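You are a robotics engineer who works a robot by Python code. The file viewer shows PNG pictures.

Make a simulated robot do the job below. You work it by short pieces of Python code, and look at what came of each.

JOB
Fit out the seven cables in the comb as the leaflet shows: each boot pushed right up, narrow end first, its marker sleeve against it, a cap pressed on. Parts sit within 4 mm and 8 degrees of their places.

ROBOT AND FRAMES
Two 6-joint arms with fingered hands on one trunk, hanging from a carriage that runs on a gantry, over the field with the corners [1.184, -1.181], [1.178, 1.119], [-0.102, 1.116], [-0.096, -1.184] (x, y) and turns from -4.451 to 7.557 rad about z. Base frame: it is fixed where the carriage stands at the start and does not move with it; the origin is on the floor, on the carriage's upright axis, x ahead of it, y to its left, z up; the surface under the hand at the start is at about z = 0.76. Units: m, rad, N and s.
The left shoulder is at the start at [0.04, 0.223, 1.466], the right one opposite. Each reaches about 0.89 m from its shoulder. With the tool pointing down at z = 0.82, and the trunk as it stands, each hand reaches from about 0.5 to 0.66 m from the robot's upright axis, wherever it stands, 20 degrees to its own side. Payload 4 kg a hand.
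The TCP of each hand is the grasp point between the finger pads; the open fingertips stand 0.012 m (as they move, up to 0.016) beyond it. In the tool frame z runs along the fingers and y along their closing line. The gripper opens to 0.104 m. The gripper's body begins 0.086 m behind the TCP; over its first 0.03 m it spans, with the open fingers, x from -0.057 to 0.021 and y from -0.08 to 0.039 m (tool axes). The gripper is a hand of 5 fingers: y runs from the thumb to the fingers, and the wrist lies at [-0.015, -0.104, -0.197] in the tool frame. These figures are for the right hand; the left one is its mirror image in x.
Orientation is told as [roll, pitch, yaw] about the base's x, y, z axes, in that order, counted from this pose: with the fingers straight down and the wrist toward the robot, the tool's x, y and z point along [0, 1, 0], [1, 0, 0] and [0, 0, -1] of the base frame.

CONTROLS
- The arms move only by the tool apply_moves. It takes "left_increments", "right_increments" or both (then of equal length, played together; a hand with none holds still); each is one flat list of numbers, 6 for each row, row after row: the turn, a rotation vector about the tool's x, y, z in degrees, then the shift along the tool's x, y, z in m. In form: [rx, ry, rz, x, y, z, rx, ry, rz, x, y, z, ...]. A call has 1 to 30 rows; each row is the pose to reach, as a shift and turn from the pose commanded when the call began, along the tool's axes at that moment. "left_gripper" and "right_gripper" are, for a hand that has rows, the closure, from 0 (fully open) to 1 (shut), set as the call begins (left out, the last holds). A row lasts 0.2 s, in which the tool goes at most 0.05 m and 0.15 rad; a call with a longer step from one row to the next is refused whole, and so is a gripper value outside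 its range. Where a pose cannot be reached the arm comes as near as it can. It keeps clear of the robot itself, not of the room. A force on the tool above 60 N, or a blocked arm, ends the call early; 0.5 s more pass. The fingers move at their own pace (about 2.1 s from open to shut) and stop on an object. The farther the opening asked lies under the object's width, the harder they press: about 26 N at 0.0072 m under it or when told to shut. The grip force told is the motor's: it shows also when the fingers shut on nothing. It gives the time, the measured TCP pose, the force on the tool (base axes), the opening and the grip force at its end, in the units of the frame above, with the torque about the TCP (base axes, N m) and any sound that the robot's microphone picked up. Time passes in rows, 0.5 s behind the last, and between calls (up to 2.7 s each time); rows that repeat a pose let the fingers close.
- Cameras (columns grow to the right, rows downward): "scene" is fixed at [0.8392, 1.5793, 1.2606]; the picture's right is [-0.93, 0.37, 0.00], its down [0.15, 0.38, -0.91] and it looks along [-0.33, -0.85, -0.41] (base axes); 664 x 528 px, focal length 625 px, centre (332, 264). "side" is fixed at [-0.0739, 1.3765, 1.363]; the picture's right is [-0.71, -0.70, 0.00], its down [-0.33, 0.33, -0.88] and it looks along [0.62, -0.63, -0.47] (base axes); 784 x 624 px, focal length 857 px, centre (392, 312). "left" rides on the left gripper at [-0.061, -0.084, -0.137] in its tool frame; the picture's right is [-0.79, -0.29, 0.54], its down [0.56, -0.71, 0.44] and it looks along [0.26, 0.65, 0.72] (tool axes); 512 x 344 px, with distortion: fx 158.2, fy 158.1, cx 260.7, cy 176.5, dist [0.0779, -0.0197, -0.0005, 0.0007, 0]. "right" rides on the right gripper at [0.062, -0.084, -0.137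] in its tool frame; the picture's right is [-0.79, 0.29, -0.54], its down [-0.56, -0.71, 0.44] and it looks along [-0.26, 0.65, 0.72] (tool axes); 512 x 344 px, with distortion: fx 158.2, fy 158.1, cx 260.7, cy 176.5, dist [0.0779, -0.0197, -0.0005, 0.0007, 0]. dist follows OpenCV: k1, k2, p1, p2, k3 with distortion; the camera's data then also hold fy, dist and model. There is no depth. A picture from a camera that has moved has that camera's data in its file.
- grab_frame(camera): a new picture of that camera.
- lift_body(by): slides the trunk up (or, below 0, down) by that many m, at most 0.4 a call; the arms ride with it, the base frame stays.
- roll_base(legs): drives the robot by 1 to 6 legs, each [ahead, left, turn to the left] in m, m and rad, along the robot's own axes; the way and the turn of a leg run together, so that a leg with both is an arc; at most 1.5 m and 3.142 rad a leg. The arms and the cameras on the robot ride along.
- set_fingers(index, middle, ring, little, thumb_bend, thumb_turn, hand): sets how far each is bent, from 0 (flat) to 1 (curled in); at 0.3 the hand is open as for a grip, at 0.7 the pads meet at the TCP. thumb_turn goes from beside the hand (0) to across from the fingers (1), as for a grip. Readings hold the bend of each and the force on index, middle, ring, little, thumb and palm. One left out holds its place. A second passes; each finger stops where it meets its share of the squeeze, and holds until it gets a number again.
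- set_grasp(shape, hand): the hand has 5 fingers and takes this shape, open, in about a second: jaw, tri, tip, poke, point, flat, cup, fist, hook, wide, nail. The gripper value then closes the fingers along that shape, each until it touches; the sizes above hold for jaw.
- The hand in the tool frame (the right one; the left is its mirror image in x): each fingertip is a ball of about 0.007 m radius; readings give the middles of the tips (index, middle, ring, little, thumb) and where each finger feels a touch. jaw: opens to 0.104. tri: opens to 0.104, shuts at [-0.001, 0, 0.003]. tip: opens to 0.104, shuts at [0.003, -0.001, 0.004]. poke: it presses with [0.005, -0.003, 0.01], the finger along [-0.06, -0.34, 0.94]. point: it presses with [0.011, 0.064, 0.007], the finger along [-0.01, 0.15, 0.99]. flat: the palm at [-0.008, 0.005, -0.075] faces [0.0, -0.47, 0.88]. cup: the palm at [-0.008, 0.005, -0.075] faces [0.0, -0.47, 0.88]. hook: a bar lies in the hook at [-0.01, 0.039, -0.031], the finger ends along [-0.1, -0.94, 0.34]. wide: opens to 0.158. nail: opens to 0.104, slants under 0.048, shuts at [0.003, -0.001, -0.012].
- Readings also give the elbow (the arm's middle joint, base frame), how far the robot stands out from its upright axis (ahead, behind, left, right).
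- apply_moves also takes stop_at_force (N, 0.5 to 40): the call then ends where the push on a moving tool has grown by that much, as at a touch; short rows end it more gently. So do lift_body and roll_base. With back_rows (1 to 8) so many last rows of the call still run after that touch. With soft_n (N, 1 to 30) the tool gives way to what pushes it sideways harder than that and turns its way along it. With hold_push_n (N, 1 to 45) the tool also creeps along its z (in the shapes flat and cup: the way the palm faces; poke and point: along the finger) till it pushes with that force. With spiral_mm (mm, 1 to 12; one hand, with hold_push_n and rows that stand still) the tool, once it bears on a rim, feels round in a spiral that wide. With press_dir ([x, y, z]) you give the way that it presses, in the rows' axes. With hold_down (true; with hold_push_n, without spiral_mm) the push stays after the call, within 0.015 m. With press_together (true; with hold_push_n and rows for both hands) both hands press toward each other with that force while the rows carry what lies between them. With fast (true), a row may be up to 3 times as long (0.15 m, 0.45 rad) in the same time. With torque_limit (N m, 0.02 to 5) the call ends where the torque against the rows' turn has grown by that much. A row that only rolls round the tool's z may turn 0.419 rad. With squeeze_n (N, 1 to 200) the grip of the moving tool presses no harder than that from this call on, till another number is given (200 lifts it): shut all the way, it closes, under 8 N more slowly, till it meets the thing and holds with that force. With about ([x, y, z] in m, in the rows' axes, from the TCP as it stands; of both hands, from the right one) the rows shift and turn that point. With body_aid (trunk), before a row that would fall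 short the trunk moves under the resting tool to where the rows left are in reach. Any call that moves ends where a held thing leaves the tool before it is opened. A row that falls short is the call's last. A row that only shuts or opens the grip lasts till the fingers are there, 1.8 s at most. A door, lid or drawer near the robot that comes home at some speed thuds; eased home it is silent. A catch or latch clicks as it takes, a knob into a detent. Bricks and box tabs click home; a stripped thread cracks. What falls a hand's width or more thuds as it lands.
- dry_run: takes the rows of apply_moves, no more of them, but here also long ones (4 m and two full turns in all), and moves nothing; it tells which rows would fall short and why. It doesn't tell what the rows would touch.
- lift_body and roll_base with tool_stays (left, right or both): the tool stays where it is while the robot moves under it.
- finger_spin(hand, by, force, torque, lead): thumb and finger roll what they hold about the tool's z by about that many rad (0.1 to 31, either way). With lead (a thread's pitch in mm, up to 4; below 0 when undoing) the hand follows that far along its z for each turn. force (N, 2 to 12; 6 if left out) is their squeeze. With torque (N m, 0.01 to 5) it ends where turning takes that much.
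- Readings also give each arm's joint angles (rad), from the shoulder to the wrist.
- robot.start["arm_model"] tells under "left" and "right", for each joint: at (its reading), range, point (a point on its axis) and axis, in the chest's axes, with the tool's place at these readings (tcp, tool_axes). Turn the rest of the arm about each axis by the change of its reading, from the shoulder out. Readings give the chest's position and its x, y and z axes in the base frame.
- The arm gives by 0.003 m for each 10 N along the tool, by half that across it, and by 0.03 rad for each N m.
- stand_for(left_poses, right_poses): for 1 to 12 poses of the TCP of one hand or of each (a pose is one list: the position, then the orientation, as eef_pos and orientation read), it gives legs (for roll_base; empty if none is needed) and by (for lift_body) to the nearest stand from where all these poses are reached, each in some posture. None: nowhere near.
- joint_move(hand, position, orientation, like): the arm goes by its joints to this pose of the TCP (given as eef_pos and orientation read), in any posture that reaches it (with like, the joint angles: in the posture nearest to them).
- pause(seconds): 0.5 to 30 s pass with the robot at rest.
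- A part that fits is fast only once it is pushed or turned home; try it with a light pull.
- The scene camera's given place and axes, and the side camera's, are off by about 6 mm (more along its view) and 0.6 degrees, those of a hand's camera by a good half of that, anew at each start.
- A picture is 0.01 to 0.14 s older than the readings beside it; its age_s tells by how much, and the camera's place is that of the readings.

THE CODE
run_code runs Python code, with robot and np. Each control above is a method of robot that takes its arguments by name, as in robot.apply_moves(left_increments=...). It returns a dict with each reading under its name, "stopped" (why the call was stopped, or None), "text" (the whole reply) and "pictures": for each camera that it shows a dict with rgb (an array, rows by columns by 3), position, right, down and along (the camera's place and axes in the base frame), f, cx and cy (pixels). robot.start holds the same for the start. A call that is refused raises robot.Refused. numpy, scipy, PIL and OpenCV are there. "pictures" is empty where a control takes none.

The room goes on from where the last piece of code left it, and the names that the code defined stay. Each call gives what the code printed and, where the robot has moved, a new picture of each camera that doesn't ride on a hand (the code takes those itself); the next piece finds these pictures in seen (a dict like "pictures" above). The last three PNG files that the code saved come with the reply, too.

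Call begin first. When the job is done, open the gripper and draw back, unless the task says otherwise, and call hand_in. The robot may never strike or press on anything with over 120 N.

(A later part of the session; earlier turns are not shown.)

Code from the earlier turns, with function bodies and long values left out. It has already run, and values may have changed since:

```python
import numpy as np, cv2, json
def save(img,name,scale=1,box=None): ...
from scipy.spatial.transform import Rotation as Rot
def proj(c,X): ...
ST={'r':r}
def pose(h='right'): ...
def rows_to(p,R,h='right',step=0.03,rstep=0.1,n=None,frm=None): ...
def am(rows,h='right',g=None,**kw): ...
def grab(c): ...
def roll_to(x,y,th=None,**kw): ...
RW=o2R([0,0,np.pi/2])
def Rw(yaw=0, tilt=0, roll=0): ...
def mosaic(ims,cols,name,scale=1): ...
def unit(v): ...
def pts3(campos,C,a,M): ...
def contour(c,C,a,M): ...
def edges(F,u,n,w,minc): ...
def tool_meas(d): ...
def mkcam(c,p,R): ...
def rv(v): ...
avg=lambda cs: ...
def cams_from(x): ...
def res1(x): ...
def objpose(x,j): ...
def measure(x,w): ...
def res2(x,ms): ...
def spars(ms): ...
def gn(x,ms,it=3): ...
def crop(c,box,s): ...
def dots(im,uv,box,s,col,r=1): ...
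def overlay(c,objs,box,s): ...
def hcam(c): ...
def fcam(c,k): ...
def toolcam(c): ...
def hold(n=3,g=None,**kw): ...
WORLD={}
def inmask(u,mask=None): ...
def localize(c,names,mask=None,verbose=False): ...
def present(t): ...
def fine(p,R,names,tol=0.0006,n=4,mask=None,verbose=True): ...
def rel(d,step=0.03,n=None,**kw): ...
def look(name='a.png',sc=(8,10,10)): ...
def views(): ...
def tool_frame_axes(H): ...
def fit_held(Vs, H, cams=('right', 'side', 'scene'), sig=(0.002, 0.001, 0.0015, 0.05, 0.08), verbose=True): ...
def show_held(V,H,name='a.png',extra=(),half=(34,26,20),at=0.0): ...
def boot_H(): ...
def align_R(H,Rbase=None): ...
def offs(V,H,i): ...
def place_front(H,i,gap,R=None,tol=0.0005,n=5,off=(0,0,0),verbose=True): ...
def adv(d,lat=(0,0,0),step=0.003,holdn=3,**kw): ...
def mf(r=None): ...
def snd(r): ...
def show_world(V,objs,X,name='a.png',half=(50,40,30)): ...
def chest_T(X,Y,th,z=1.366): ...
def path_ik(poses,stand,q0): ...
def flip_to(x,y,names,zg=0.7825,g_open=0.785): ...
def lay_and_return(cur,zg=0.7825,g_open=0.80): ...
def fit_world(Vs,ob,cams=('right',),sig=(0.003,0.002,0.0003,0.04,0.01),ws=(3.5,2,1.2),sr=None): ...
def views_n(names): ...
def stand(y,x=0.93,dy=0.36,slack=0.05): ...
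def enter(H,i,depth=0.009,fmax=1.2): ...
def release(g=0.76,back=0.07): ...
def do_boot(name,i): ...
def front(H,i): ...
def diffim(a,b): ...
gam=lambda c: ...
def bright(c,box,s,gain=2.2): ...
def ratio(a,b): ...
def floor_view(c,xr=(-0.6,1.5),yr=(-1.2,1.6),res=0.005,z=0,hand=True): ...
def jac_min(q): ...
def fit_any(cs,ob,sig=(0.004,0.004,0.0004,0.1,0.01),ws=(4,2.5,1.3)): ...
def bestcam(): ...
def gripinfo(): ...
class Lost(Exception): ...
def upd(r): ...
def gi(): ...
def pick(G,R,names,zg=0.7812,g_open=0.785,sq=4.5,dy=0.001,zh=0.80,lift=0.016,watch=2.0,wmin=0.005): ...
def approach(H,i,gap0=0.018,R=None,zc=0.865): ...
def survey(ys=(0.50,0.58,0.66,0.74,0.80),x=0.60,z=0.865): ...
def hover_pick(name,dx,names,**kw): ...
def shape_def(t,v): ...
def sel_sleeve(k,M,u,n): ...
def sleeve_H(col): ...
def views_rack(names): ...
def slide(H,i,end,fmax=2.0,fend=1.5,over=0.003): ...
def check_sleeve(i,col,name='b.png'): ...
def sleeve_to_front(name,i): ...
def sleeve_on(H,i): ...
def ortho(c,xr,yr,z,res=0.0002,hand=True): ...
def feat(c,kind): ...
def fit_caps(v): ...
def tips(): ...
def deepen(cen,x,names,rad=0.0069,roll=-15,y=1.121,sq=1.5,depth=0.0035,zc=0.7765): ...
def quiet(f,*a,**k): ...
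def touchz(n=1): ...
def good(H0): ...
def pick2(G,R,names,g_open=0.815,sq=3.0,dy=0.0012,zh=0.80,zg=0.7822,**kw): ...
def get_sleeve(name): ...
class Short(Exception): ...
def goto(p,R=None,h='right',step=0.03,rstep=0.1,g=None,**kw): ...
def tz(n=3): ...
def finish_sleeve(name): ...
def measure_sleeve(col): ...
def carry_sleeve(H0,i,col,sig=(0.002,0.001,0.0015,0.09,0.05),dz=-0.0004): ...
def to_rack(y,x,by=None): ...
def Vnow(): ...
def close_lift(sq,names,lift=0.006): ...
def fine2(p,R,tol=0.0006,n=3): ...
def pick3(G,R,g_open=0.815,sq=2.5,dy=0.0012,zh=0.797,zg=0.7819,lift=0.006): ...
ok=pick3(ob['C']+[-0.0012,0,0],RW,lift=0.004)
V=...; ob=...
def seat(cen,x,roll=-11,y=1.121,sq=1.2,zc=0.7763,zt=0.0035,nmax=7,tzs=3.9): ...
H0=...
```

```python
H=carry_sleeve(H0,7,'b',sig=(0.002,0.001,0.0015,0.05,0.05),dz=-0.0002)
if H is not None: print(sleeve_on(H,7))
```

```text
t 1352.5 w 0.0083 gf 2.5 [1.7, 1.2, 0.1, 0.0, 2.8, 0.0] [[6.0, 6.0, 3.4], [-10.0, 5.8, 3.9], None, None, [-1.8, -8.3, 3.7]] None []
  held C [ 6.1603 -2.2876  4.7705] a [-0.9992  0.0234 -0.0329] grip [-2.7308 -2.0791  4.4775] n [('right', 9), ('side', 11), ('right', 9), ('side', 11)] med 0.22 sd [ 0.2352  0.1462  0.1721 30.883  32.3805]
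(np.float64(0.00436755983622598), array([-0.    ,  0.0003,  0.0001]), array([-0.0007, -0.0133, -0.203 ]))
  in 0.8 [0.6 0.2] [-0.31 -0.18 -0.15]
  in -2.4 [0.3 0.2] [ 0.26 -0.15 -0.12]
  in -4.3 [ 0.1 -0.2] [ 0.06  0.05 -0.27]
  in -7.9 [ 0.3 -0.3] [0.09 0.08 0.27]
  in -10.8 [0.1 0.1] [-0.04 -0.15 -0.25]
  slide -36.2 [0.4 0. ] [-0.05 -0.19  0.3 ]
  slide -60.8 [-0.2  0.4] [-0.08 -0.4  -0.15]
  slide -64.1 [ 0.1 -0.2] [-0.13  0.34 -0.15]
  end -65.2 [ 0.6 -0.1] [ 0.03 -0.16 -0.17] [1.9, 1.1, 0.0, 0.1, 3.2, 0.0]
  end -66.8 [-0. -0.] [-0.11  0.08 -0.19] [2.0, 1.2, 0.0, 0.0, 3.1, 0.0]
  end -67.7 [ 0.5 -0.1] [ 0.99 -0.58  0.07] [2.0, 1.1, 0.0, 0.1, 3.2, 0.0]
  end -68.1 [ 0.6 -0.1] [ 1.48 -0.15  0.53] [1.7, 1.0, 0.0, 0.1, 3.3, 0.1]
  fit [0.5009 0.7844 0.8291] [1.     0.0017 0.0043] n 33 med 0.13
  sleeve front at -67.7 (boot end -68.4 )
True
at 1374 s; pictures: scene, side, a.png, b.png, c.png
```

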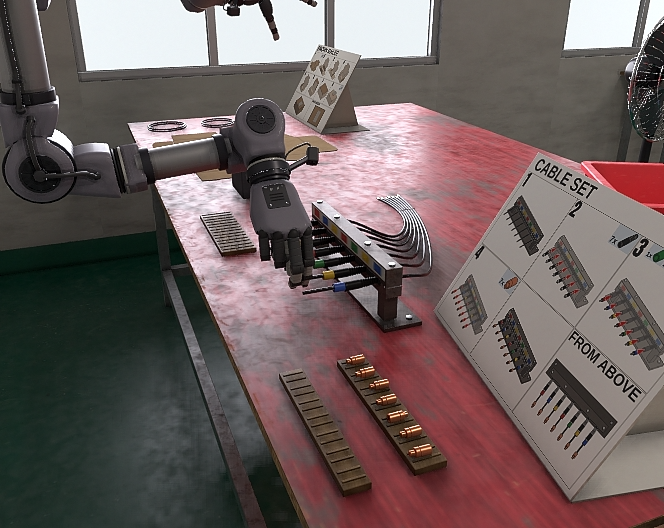

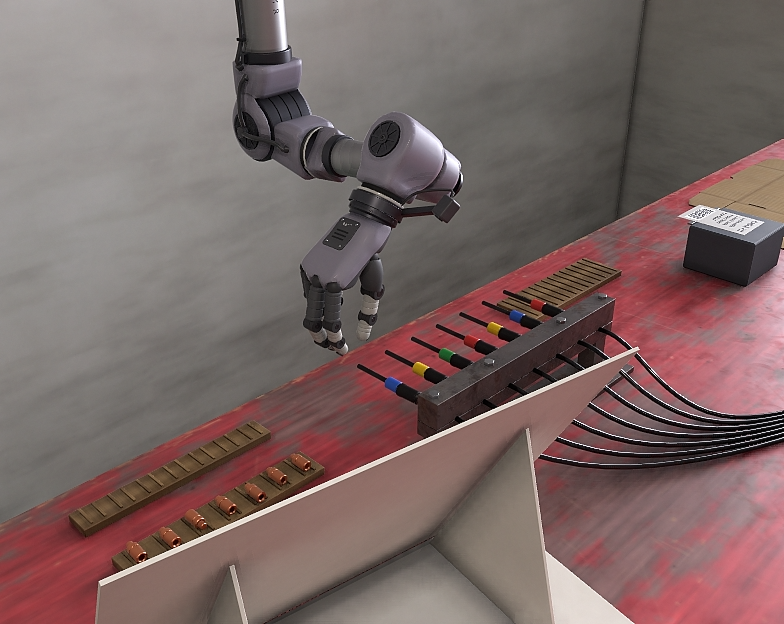

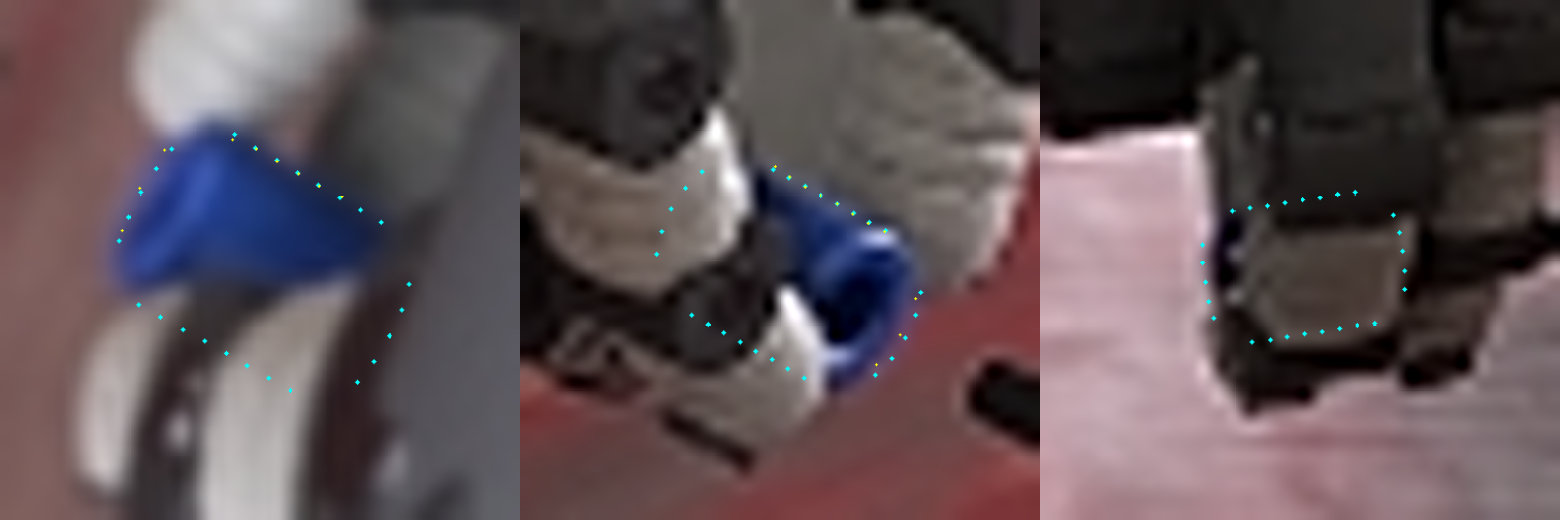

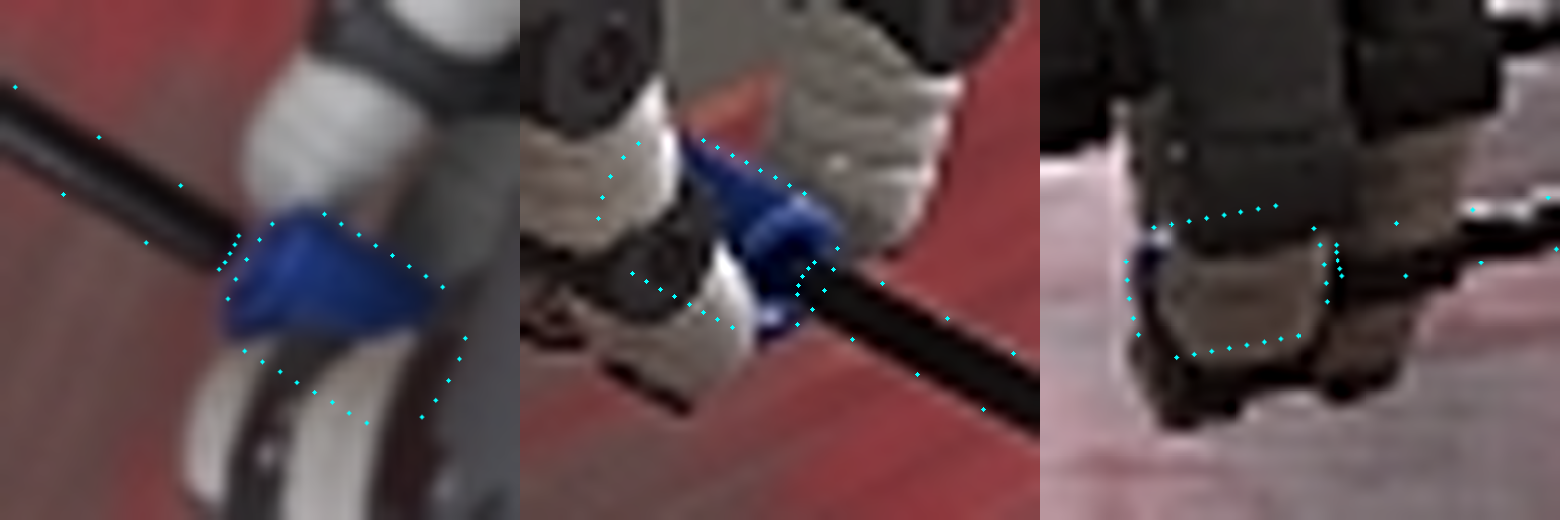

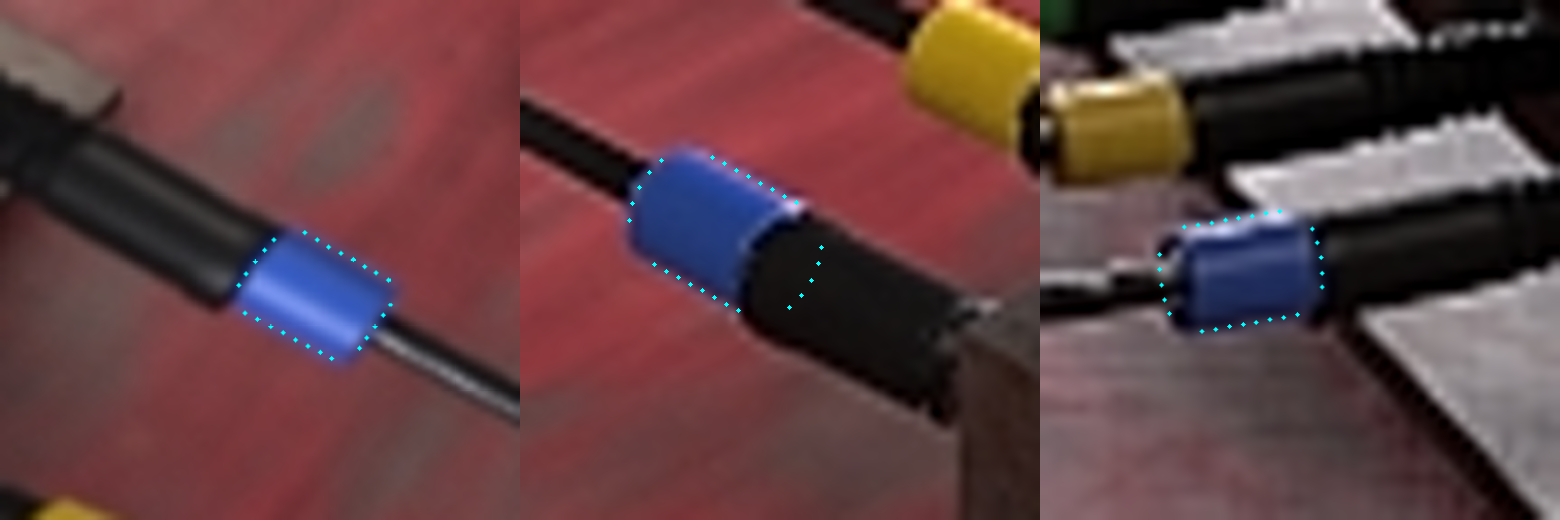

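```python
goto([0.60,0.80,0.93],RW)
roll_to(0.93,0.62)
goto([0.56,1.0,0.90],RW); hold(3)
c=grab('right'); save(c,'a.png',3)
sc_=grab('scene'); mosaic([bright(sc_,(430,150,664,480),4,1.3),bright(sc_,(240,180,430,330),6,1.6)],2,'b.png')
```

```text
at 1379 s; pictures: scene, side, a.png
```

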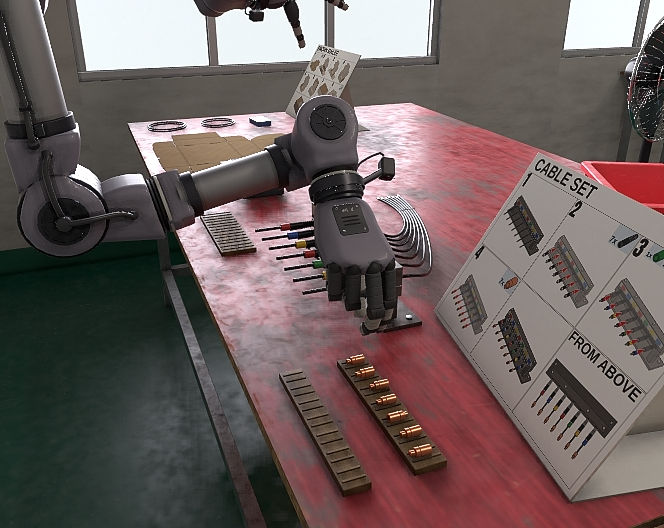

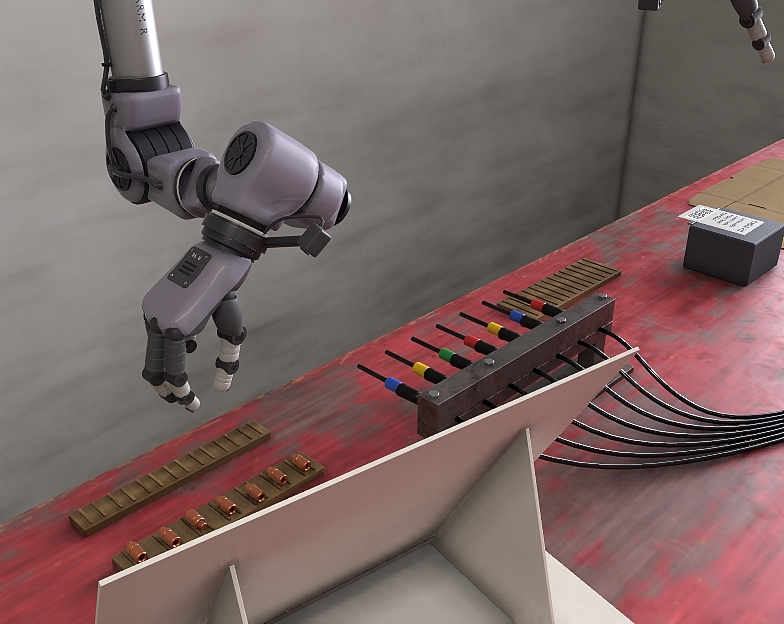

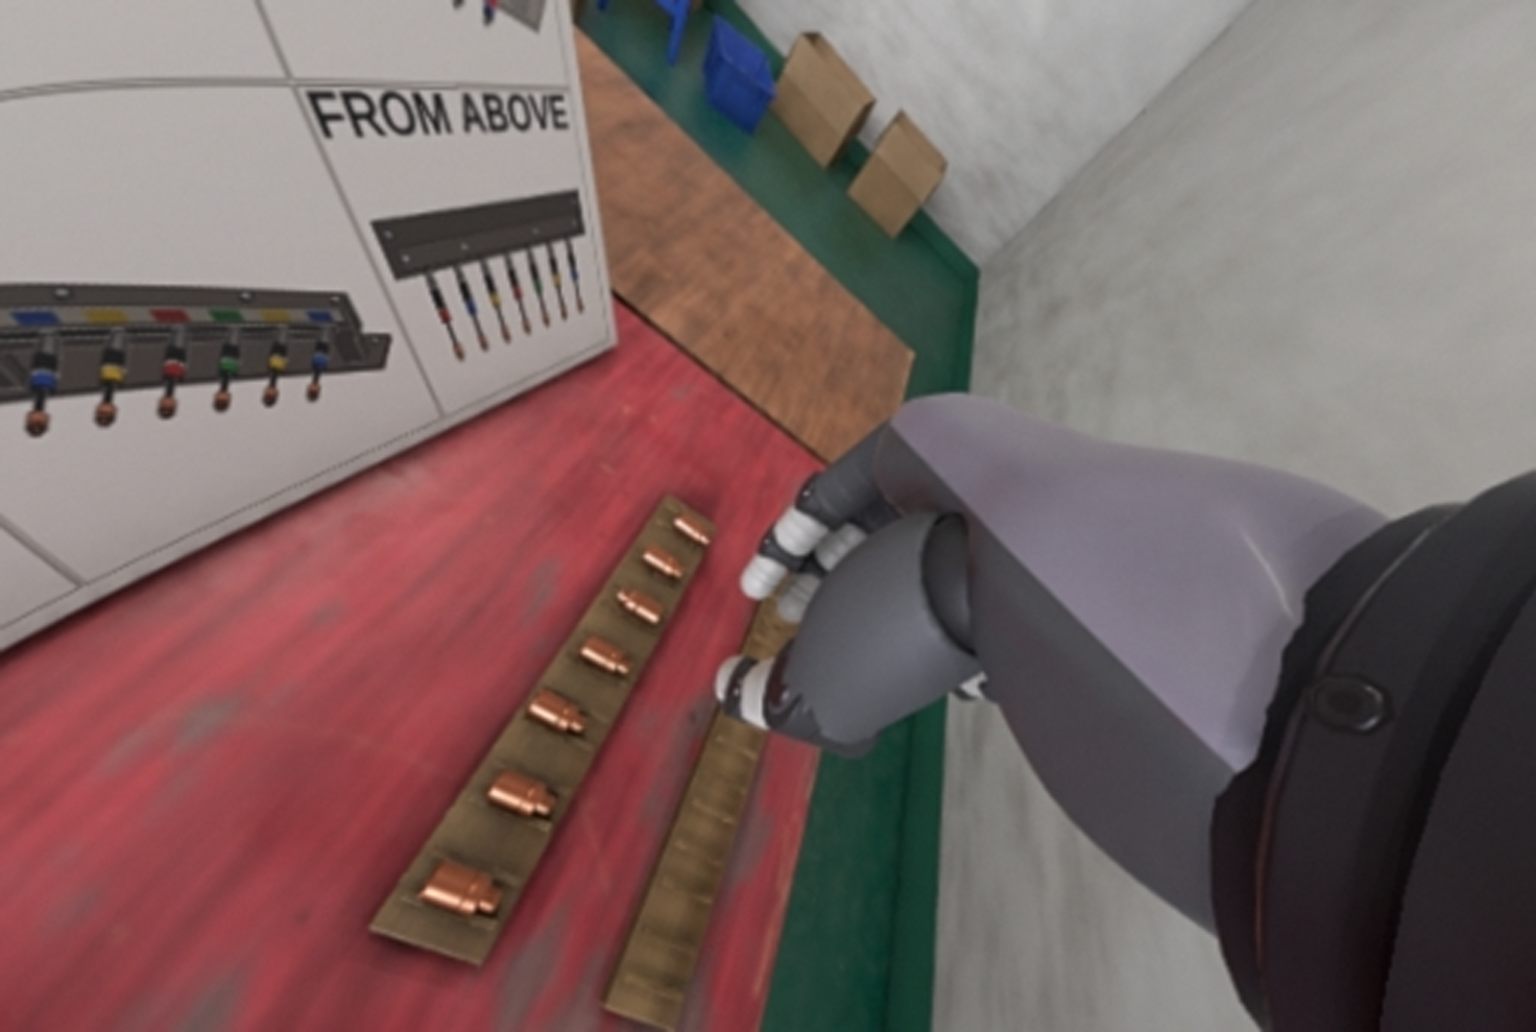

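```python
goto([0.54,1.06,0.88],RW); roll_to(0.93,0.665)
b=WORLD['cap7']; G=b['C']+[0.0085,0,0]
goto([G[0]+0.006,G[1]+0.0012,0.86],RW,g=0.83); goto([G[0]+0.006,G[1]+0.0012,0.815],RW,step=0.015); hold(4)
V=Vnow()
show_world(V,[('cap',WORLD[n]['C'],WORLD[n]['a'],WORLD[n]['v']) for n in ('cap7','cap6')],b['C']+[0.01,-0.01,0],'a.png',half=(30,28,22))
im=ortho(V['right'],(0.50,0.57),(1.05,1.14),0.770); save(im,'b.png',2)
```

```text
at 1384 s; pictures: scene, side, a.png, b.png
```

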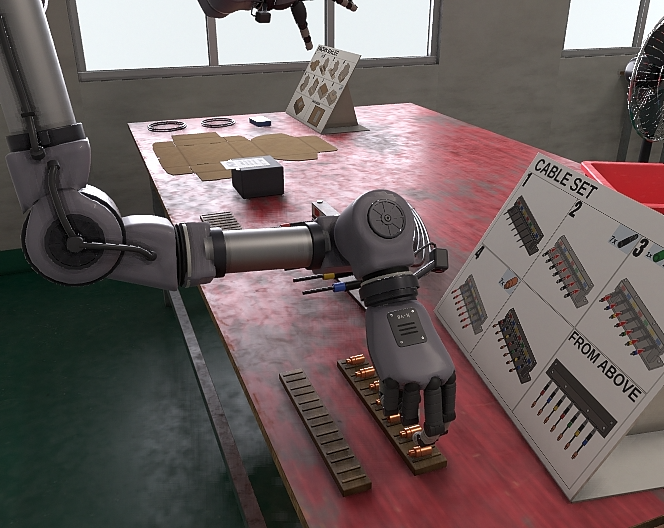

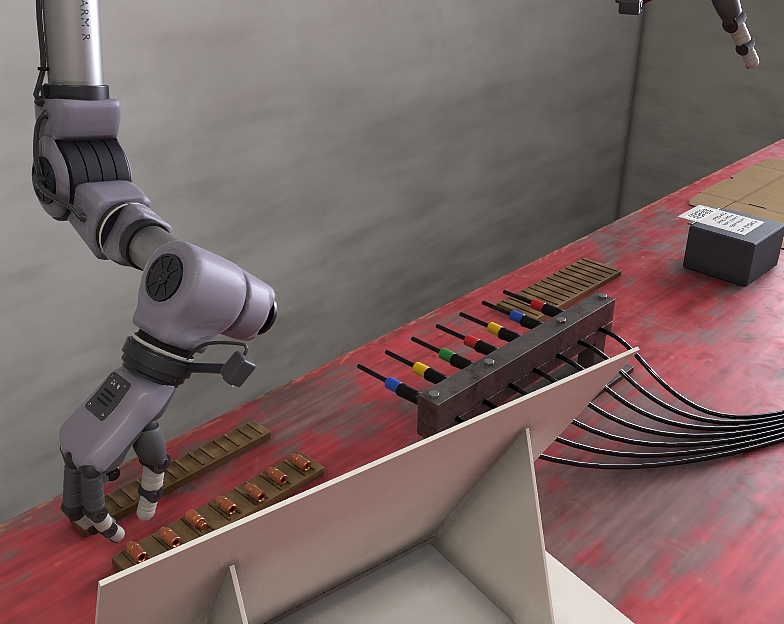

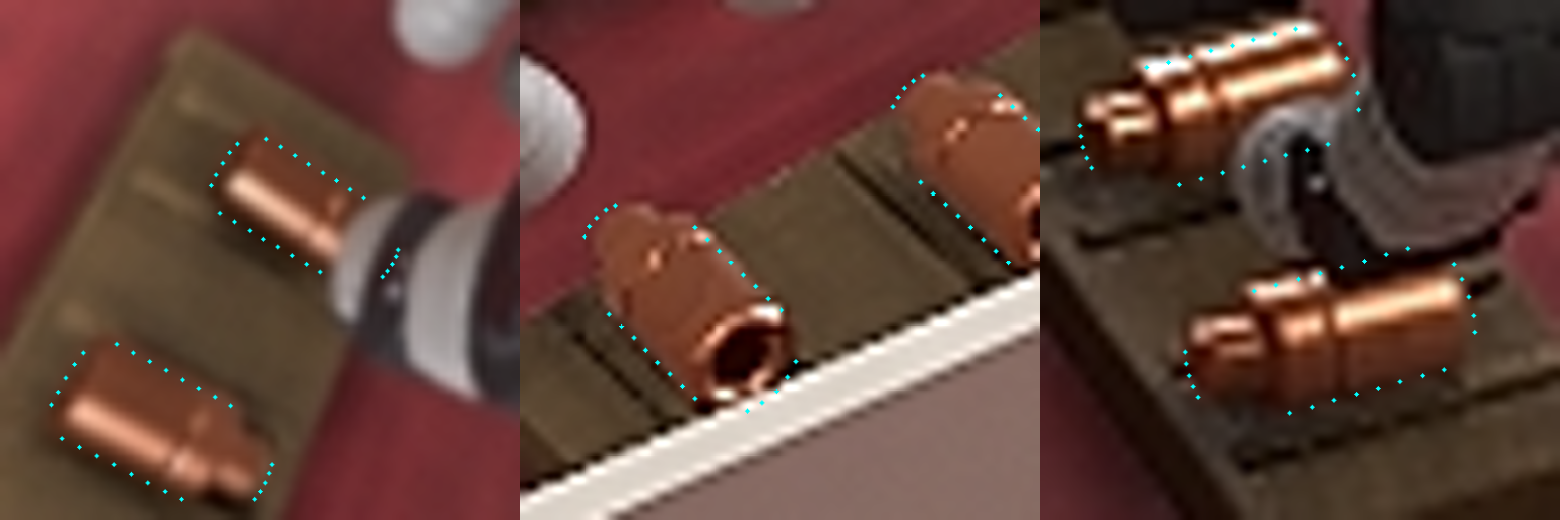

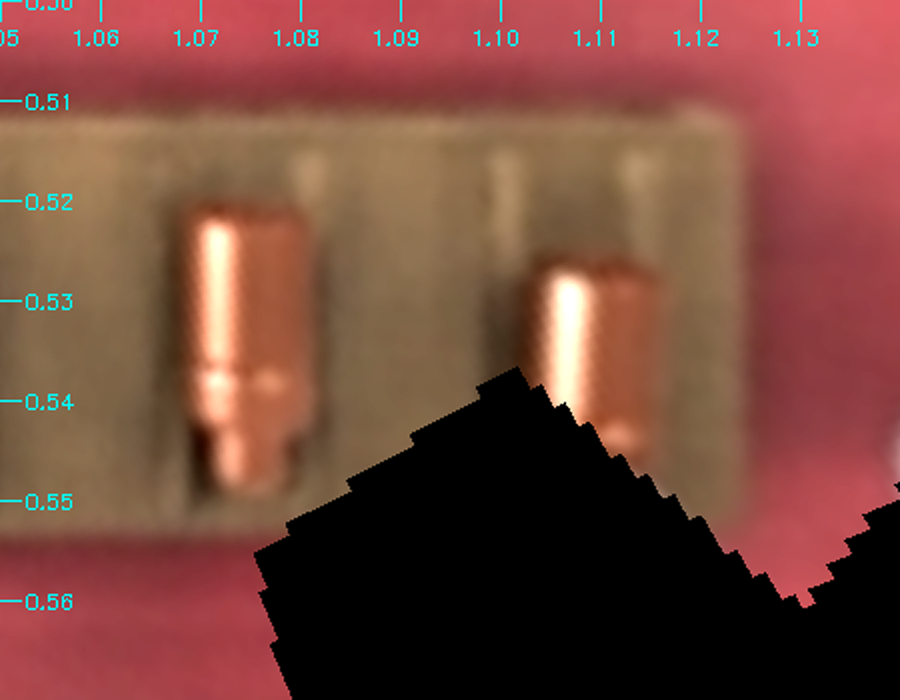

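```python
G=b['C']+[0.0088,0.0003,0]
ok=pick3(G,Rw(0,0,-1.5),g_open=0.825,sq=2.2,zg=0.7819,lift=0.004)
print(ok,tips())
for k in range(2): upd(robot.pause(seconds=2)); gripinfo()
look('a.png')
```

```text
hover err [-0.4 -0.3] [[6.6, 16.2, 3.4], [-9.4, 16.0, 3.5], [-0.2, -17.6, 3.1]]
  down [0.5341 1.1078 0.7818] [-0.04  0.47  0.  ] [0.0, 0.2, 0.0, 0.1, 0.1, 0.0] [[6.7, 16.6, 3.8], [-9.4, 16.0, 3.5], [-0.2, -17.6, 3.1]]
  down2 [0.5334 1.1081 0.7809] [0.36 0.09 1.82] [0.2, 1.1, 0.1, 0.1, 0.0, 0.0]
  t 1393.0 w 0.0112 gf 2.1 [3.5, 0.6, 0.0, 0.0, 1.7, 0.0] [[11.4, 15.9, 11.7], [-10.2, 3.6, 4.8], None, None, [0.0, -7.1, 4.6]] None []
  shut [0.5328 1.1093 0.7832] [0.26 1.33 2.99] [[6.4, 15.4, 3.7], [-9.9, 9.4, 3.9], [-0.5, -13.1, 3.3]]
  t 1394.5 w 0.0104 gf 2.4 [0.4, 0.7, 0.0, 0.0, 1.1, 0.0] [[6.7, 5.9, 4.6], [-8.7, 4.0, 5.0], None, None, [0.4, -6.0, 4.5]] None []
True [[7.3, 11.6, 4.4], [-9.5, 10.1, 3.3], [-0.5, -13.1, 3.3]]
  t 1396.5 w 0.0104 gf 2.3 [0.4, 0.6, 0.0, 0.0, 1.1, 0.1] [[6.1, 6.1, 5.0], [-8.8, 3.9, 6.4], None, None, [-0.3, -5.5, 4.9]] None []
  t 1398.5 w 0.0104 gf 2.1 [0.4, 0.8, 0.1, 0.0, 1.1, 0.0] [[5.3, 5.8, 5.5], [-8.6, 4.6, 5.5], None, None, [0.5, -6.6, 5.2]] None []
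at 1399 s; pictures: scene, side, a.png
```

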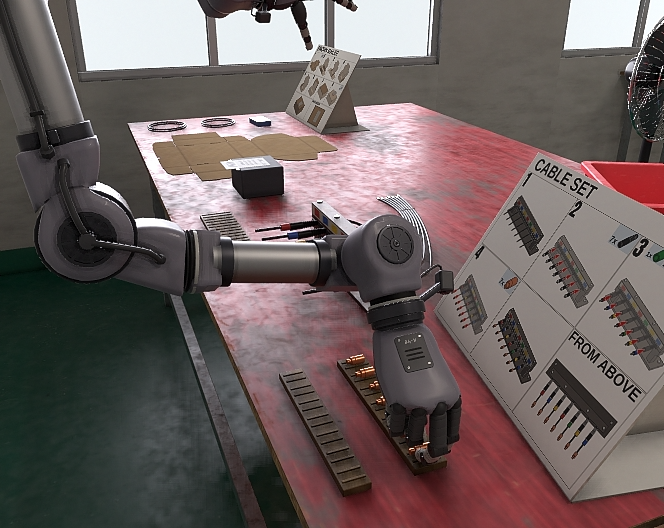

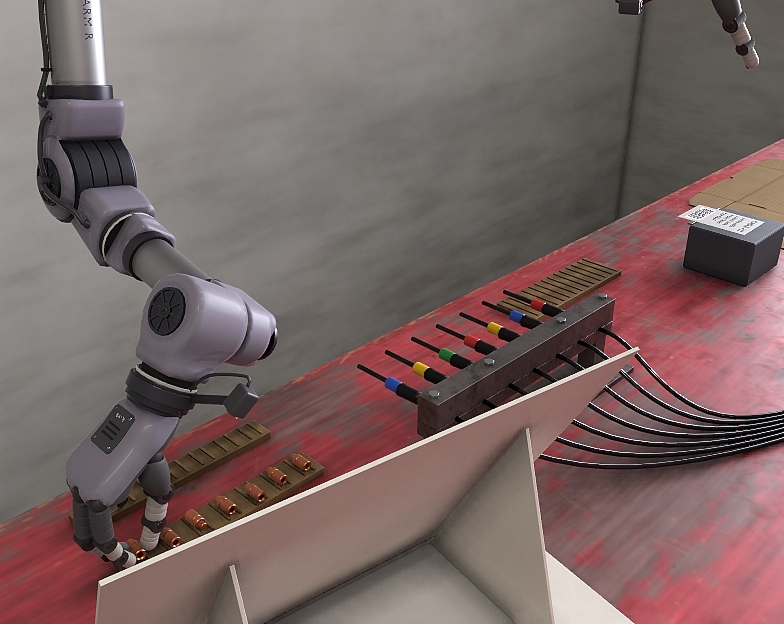

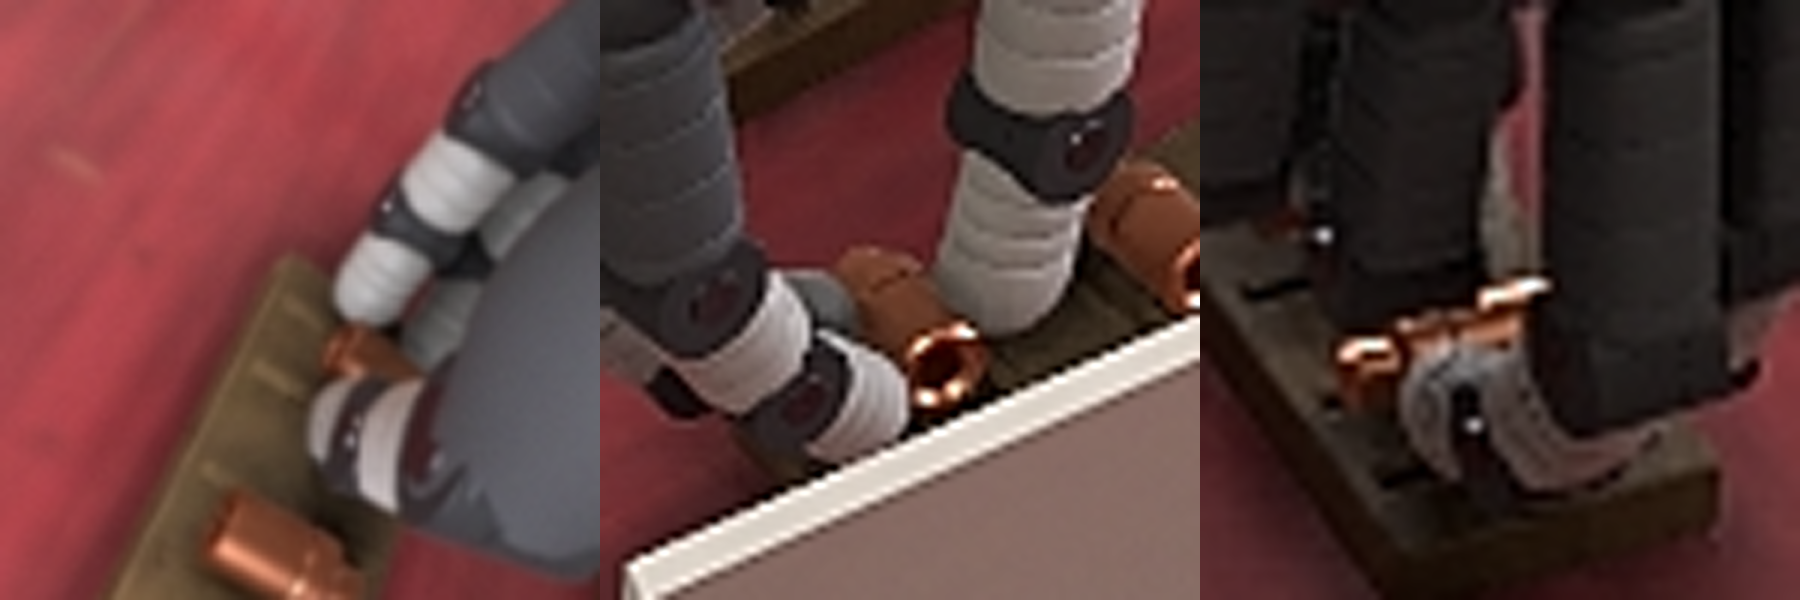

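```python
hold(4,g=1.0,squeeze_n=2.6); gripinfo()
WORLD['cap7']['gone']=True
z=seat(np.array([-0.002,-0.0005,0.007]),0.535,roll=-14,y=1.1215,zc=0.7756,zt=0.0038)
look('a.png')
```

```text
  t 1399.8 w 0.0101 gf 2.3 [0.9, 0.7, 0.0, 0.0, 1.7, 0.0] [[5.8, 5.7, 4.9], [-9.1, 3.8, 4.6], None, None, [-0.3, -5.7, 3.7]] None []
  seat 0 [0.5346 1.1226 0.7787] [ 0.35 -0.01  1.29] touch z 4.7 [0.3, 0.7, 0.0, 0.0, 1.3, 0.0]
  seat 1 [0.5351 1.1225 0.7781] [0.17 0.14 2.09] touch z 5.0 [0.3, 1.0, 0.1, 0.1, 1.7, 0.0]
  seat 2 [0.535  1.1226 0.7777] [ 0.47 -0.68  2.58] touch z 5.0 [0.1, 0.9, 0.0, 0.0, 2.1, 0.0]
  seat 3 [0.5357 1.1219 0.776 ] [-0.6  -0.76  1.96] touch z 3.0 [0.3, 1.0, 0.0, 0.1, 2.1, 0.0]
  t 1412.8 w 0.0092 gf 2.0 [0.6, 1.0, 0.1, 0.1, 1.6, 0.0] [[5.8, 5.6, 4.3], [-9.0, 3.9, 4.7], None, None, [-1.4, -6.7, 3.9]] None []
  touch z 3.74
at 1413 s; pictures: scene, side, a.png
```

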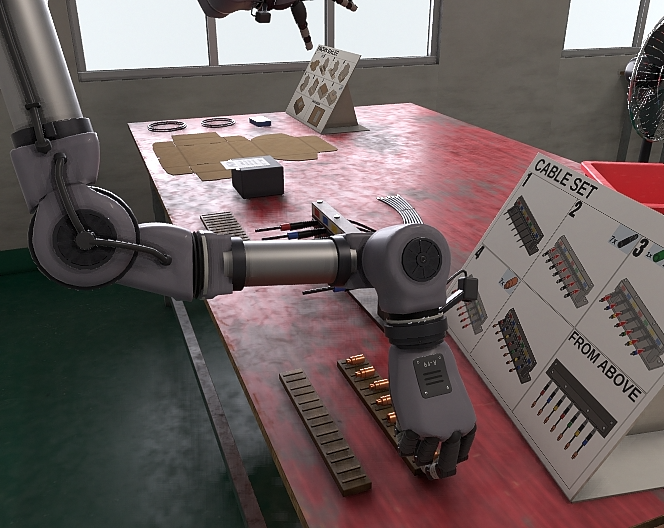

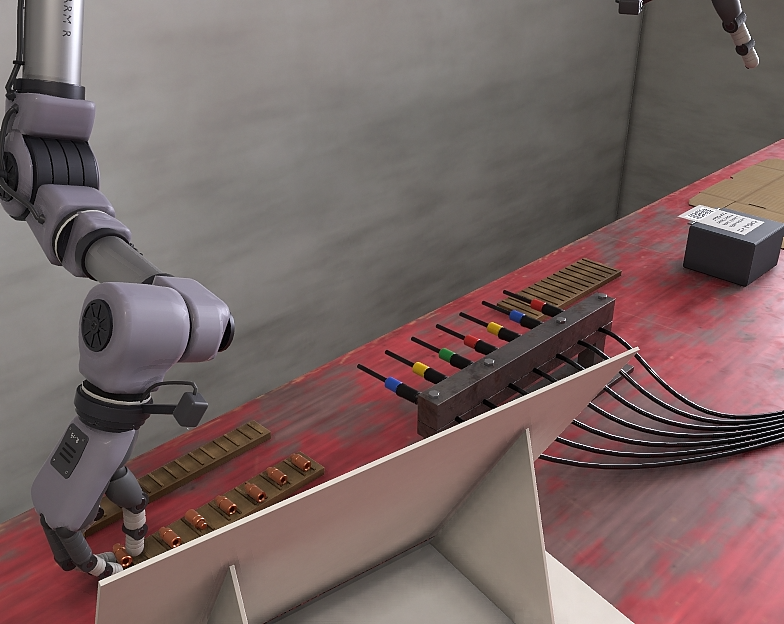

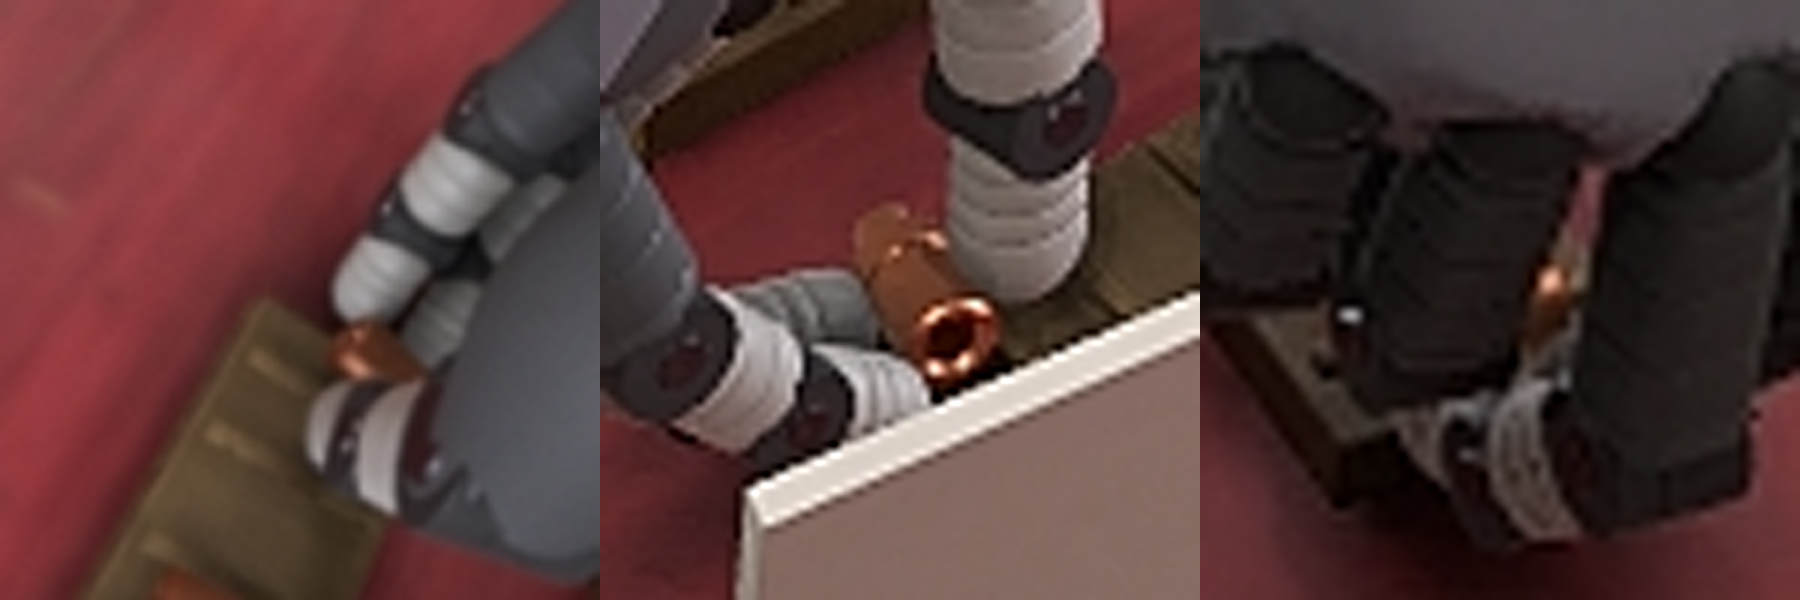

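```python
hold(3,g=1.0,squeeze_n=3.2); gripinfo()
rel([0,0,0.012],step=0.004)
goto([0.585,1.09,0.80],RW,step=0.012,rstep=0.06); hold(3); gripinfo(); print(tips())
_feat3=feat
def feat(c,kind):
    key='f_'+kind
    if key not in c and kind=='gb':
        f=c['rgb'].astype(float); c[key]=np.clip(f[...,1]-f[...,2]+0.25*(f[...,0]-f[...,1]),0,40)
    if key not in c and kind=='rb':
        f=c['rgb'].astype(float); c[key]=np.clip(f[...,0]-f[...,2],0,70)
    return _feat3(c,kind)
Vs=[Vnow() for k in range(4)]
def avgV(Vs):
    V=dict(Vs[0])
    for k in ('right','side','scene'):
        c={a:b for a,b in Vs[0][k].items() if not a.startswith('f_')}; c['rgb']=np.clip(np.mean([v[k]['rgb'].astype(float) for v in Vs],0)+0.5,0,255).astype(np.uint8); V[k]=c
    return V
V0=avgV(Vs)
ims=[]
for k,h in (('right',16),('side',18),('scene',18)):
    c=V0[k]; u=proj(c,V0['p']+V0['R']@np.array([0.0,0,0.004]))[0]; box=(int(u[0])-h,int(u[1])-h,int(u[0])+h,int(u[1])+h)
    ims.append(cv2.resize(bright(c,box,14,1.4),(500,500)))
for k,h in (('right',16),('side',18),('scene',18)):
    c=V0[k]; u=proj(c,V0['p']+V0['R']@np.array([0.0,0,0.004]))[0]; box=(int(u[0])-h,int(u[1])-h,int(u[0])+h,int(u[1])+h)
    F=np.repeat((feat(c,'gb')*6).astype(np.uint8)[...,None],3,2); ims.append(cv2.resize(crop({'rgb':F},box,14),(500,500)))
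mosaic(ims,3,'a.png')
```

```text
t 1413.5 w 0.0086 gf 3.1 [1.2, 1.8, 0.1, 0.0, 3.0, 0.2] [[5.8, 6.8, 3.9], [-9.0, 3.7, 5.3], None, None, [-1.2, -6.7, 3.8]] None []
  t 1417.0 w 0.0085 gf 3.3 [1.2, 1.6, 0.0, 0.1, 2.9, 0.0] [[5.4, 7.4, 4.1], [-9.8, 4.0, 4.5], None, None, [-1.3, -6.7, 3.1]] None []
[[6.9, 12.1, 4.4], [-9.7, 9.4, 4.3], [0.6, -13.5, 3.3]]
at 1417 s; pictures: scene, side, a.png
```

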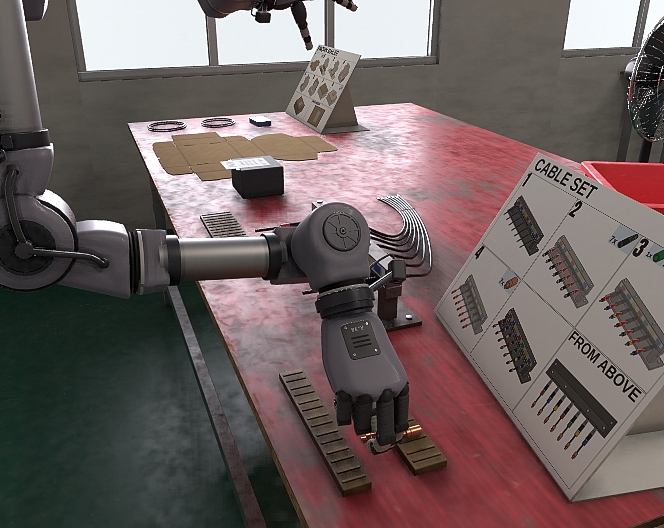

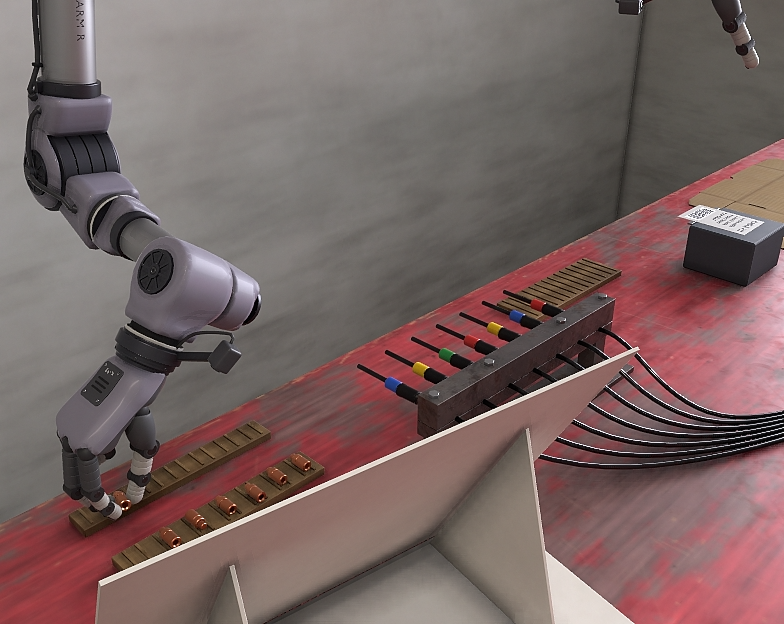

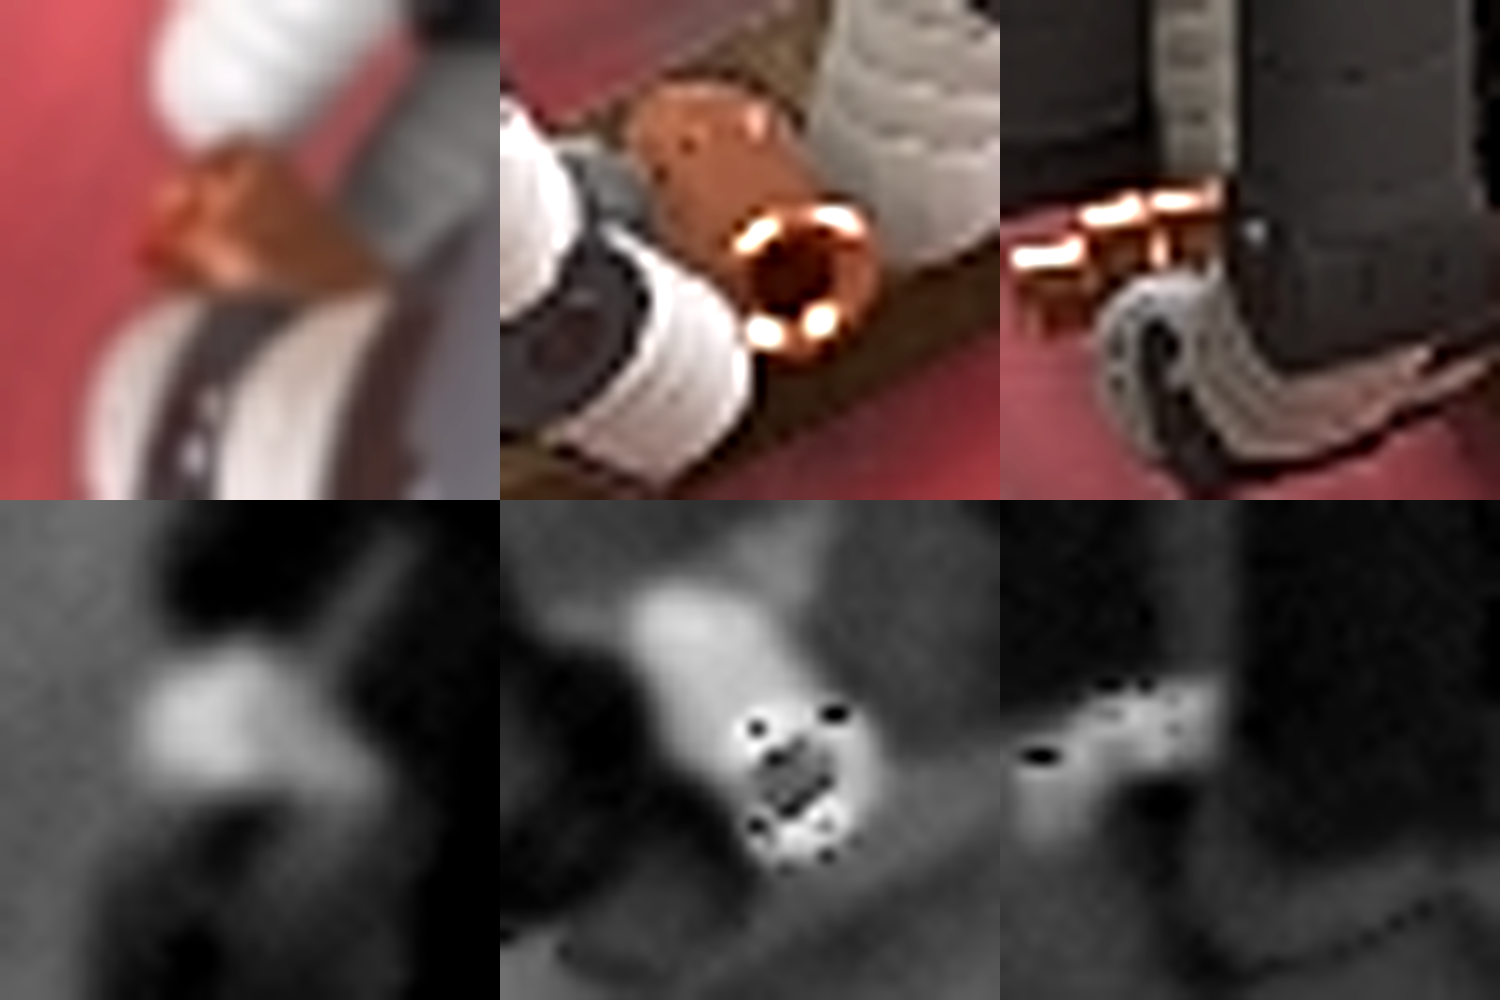

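```python
_shape1=shape_def
def shape_def(t,v):
    if t=='capF': return [(0.001,v[0],0.0145,v[0]),(0.0165,v[4],v[1]-0.0005,v[4]),(v[1]+0.0015,v[2],v[3]-0.0008,v[2])],[(0,v[0]-0.0002,-1),(v[3],v[2]-0.0002,1)]
    return _shape1(t,v)
CV=np.array([0.0056,0.0212,0.0036,0.0265,0.0059])
def sel_cap(k,M,u,n):
    side=M[:,3]==0; fr=M[:,3]<0; rr=M[:,3]>0; s=M[:,0]
    if k=='right': return fr|(side&(n[:,1]<0)&(s<0.015))
    if k=='side': return fr|(side&(n[:,0]>0)&(s<0.0215))|(side&(n[:,0]<0)&(s>0.011)&(s<0.0215))|(rr&(n[:,1]<0))
    return rr|(side&(n[:,1]<0)&(s>0.014))|(side&(s>0.022))
def cap_H(C=(0.008,-0.001,0.004),a=(-1,0,0)):
    return dict(t='capF',v=CV,a=unit(np.array(a,float)),C=np.array(C,float),piv=0.008,sr={k:(-1,1) for k in ('right','side','scene')},f={k:'gb' for k in ('right','side','scene')},minc=3,sel=sel_cap,ns=5)
goto([0.60,1.04,0.855],RW,step=0.012); hold(3); gripinfo()
V0=avgV([Vnow() for k in range(4)])
H0=fit_held([V0],cap_H((0.007,0.0008,0.0045),(-1,-0.17,0)),cams=('right','side','scene'),sig=(0.002,0.0012,0.0015,0.1,0.06))
show_held(V0,H0,'a.png',half=(18,18,18),at=0.012)
```

```text
t 1419.5 w 0.0085 gf 3.7 [1.2, 1.7, 0.0, 0.0, 2.8, 0.0] [[5.9, 6.9, 4.0], [-8.6, 4.2, 4.0], None, None, [-0.9, -6.4, 2.3]] None []
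  held C [6.7151 1.1682 3.84  ] a [-0.9726 -0.202   0.1154] grip [-1.0654 -0.4481  4.7629] n [('right', 6), ('side', 16), ('scene', 14)] med 0.58 sd [ 0.3614  0.2141  0.3034 22.2221 20.9897]
at 1420 s; pictures: scene, side, a.png
```

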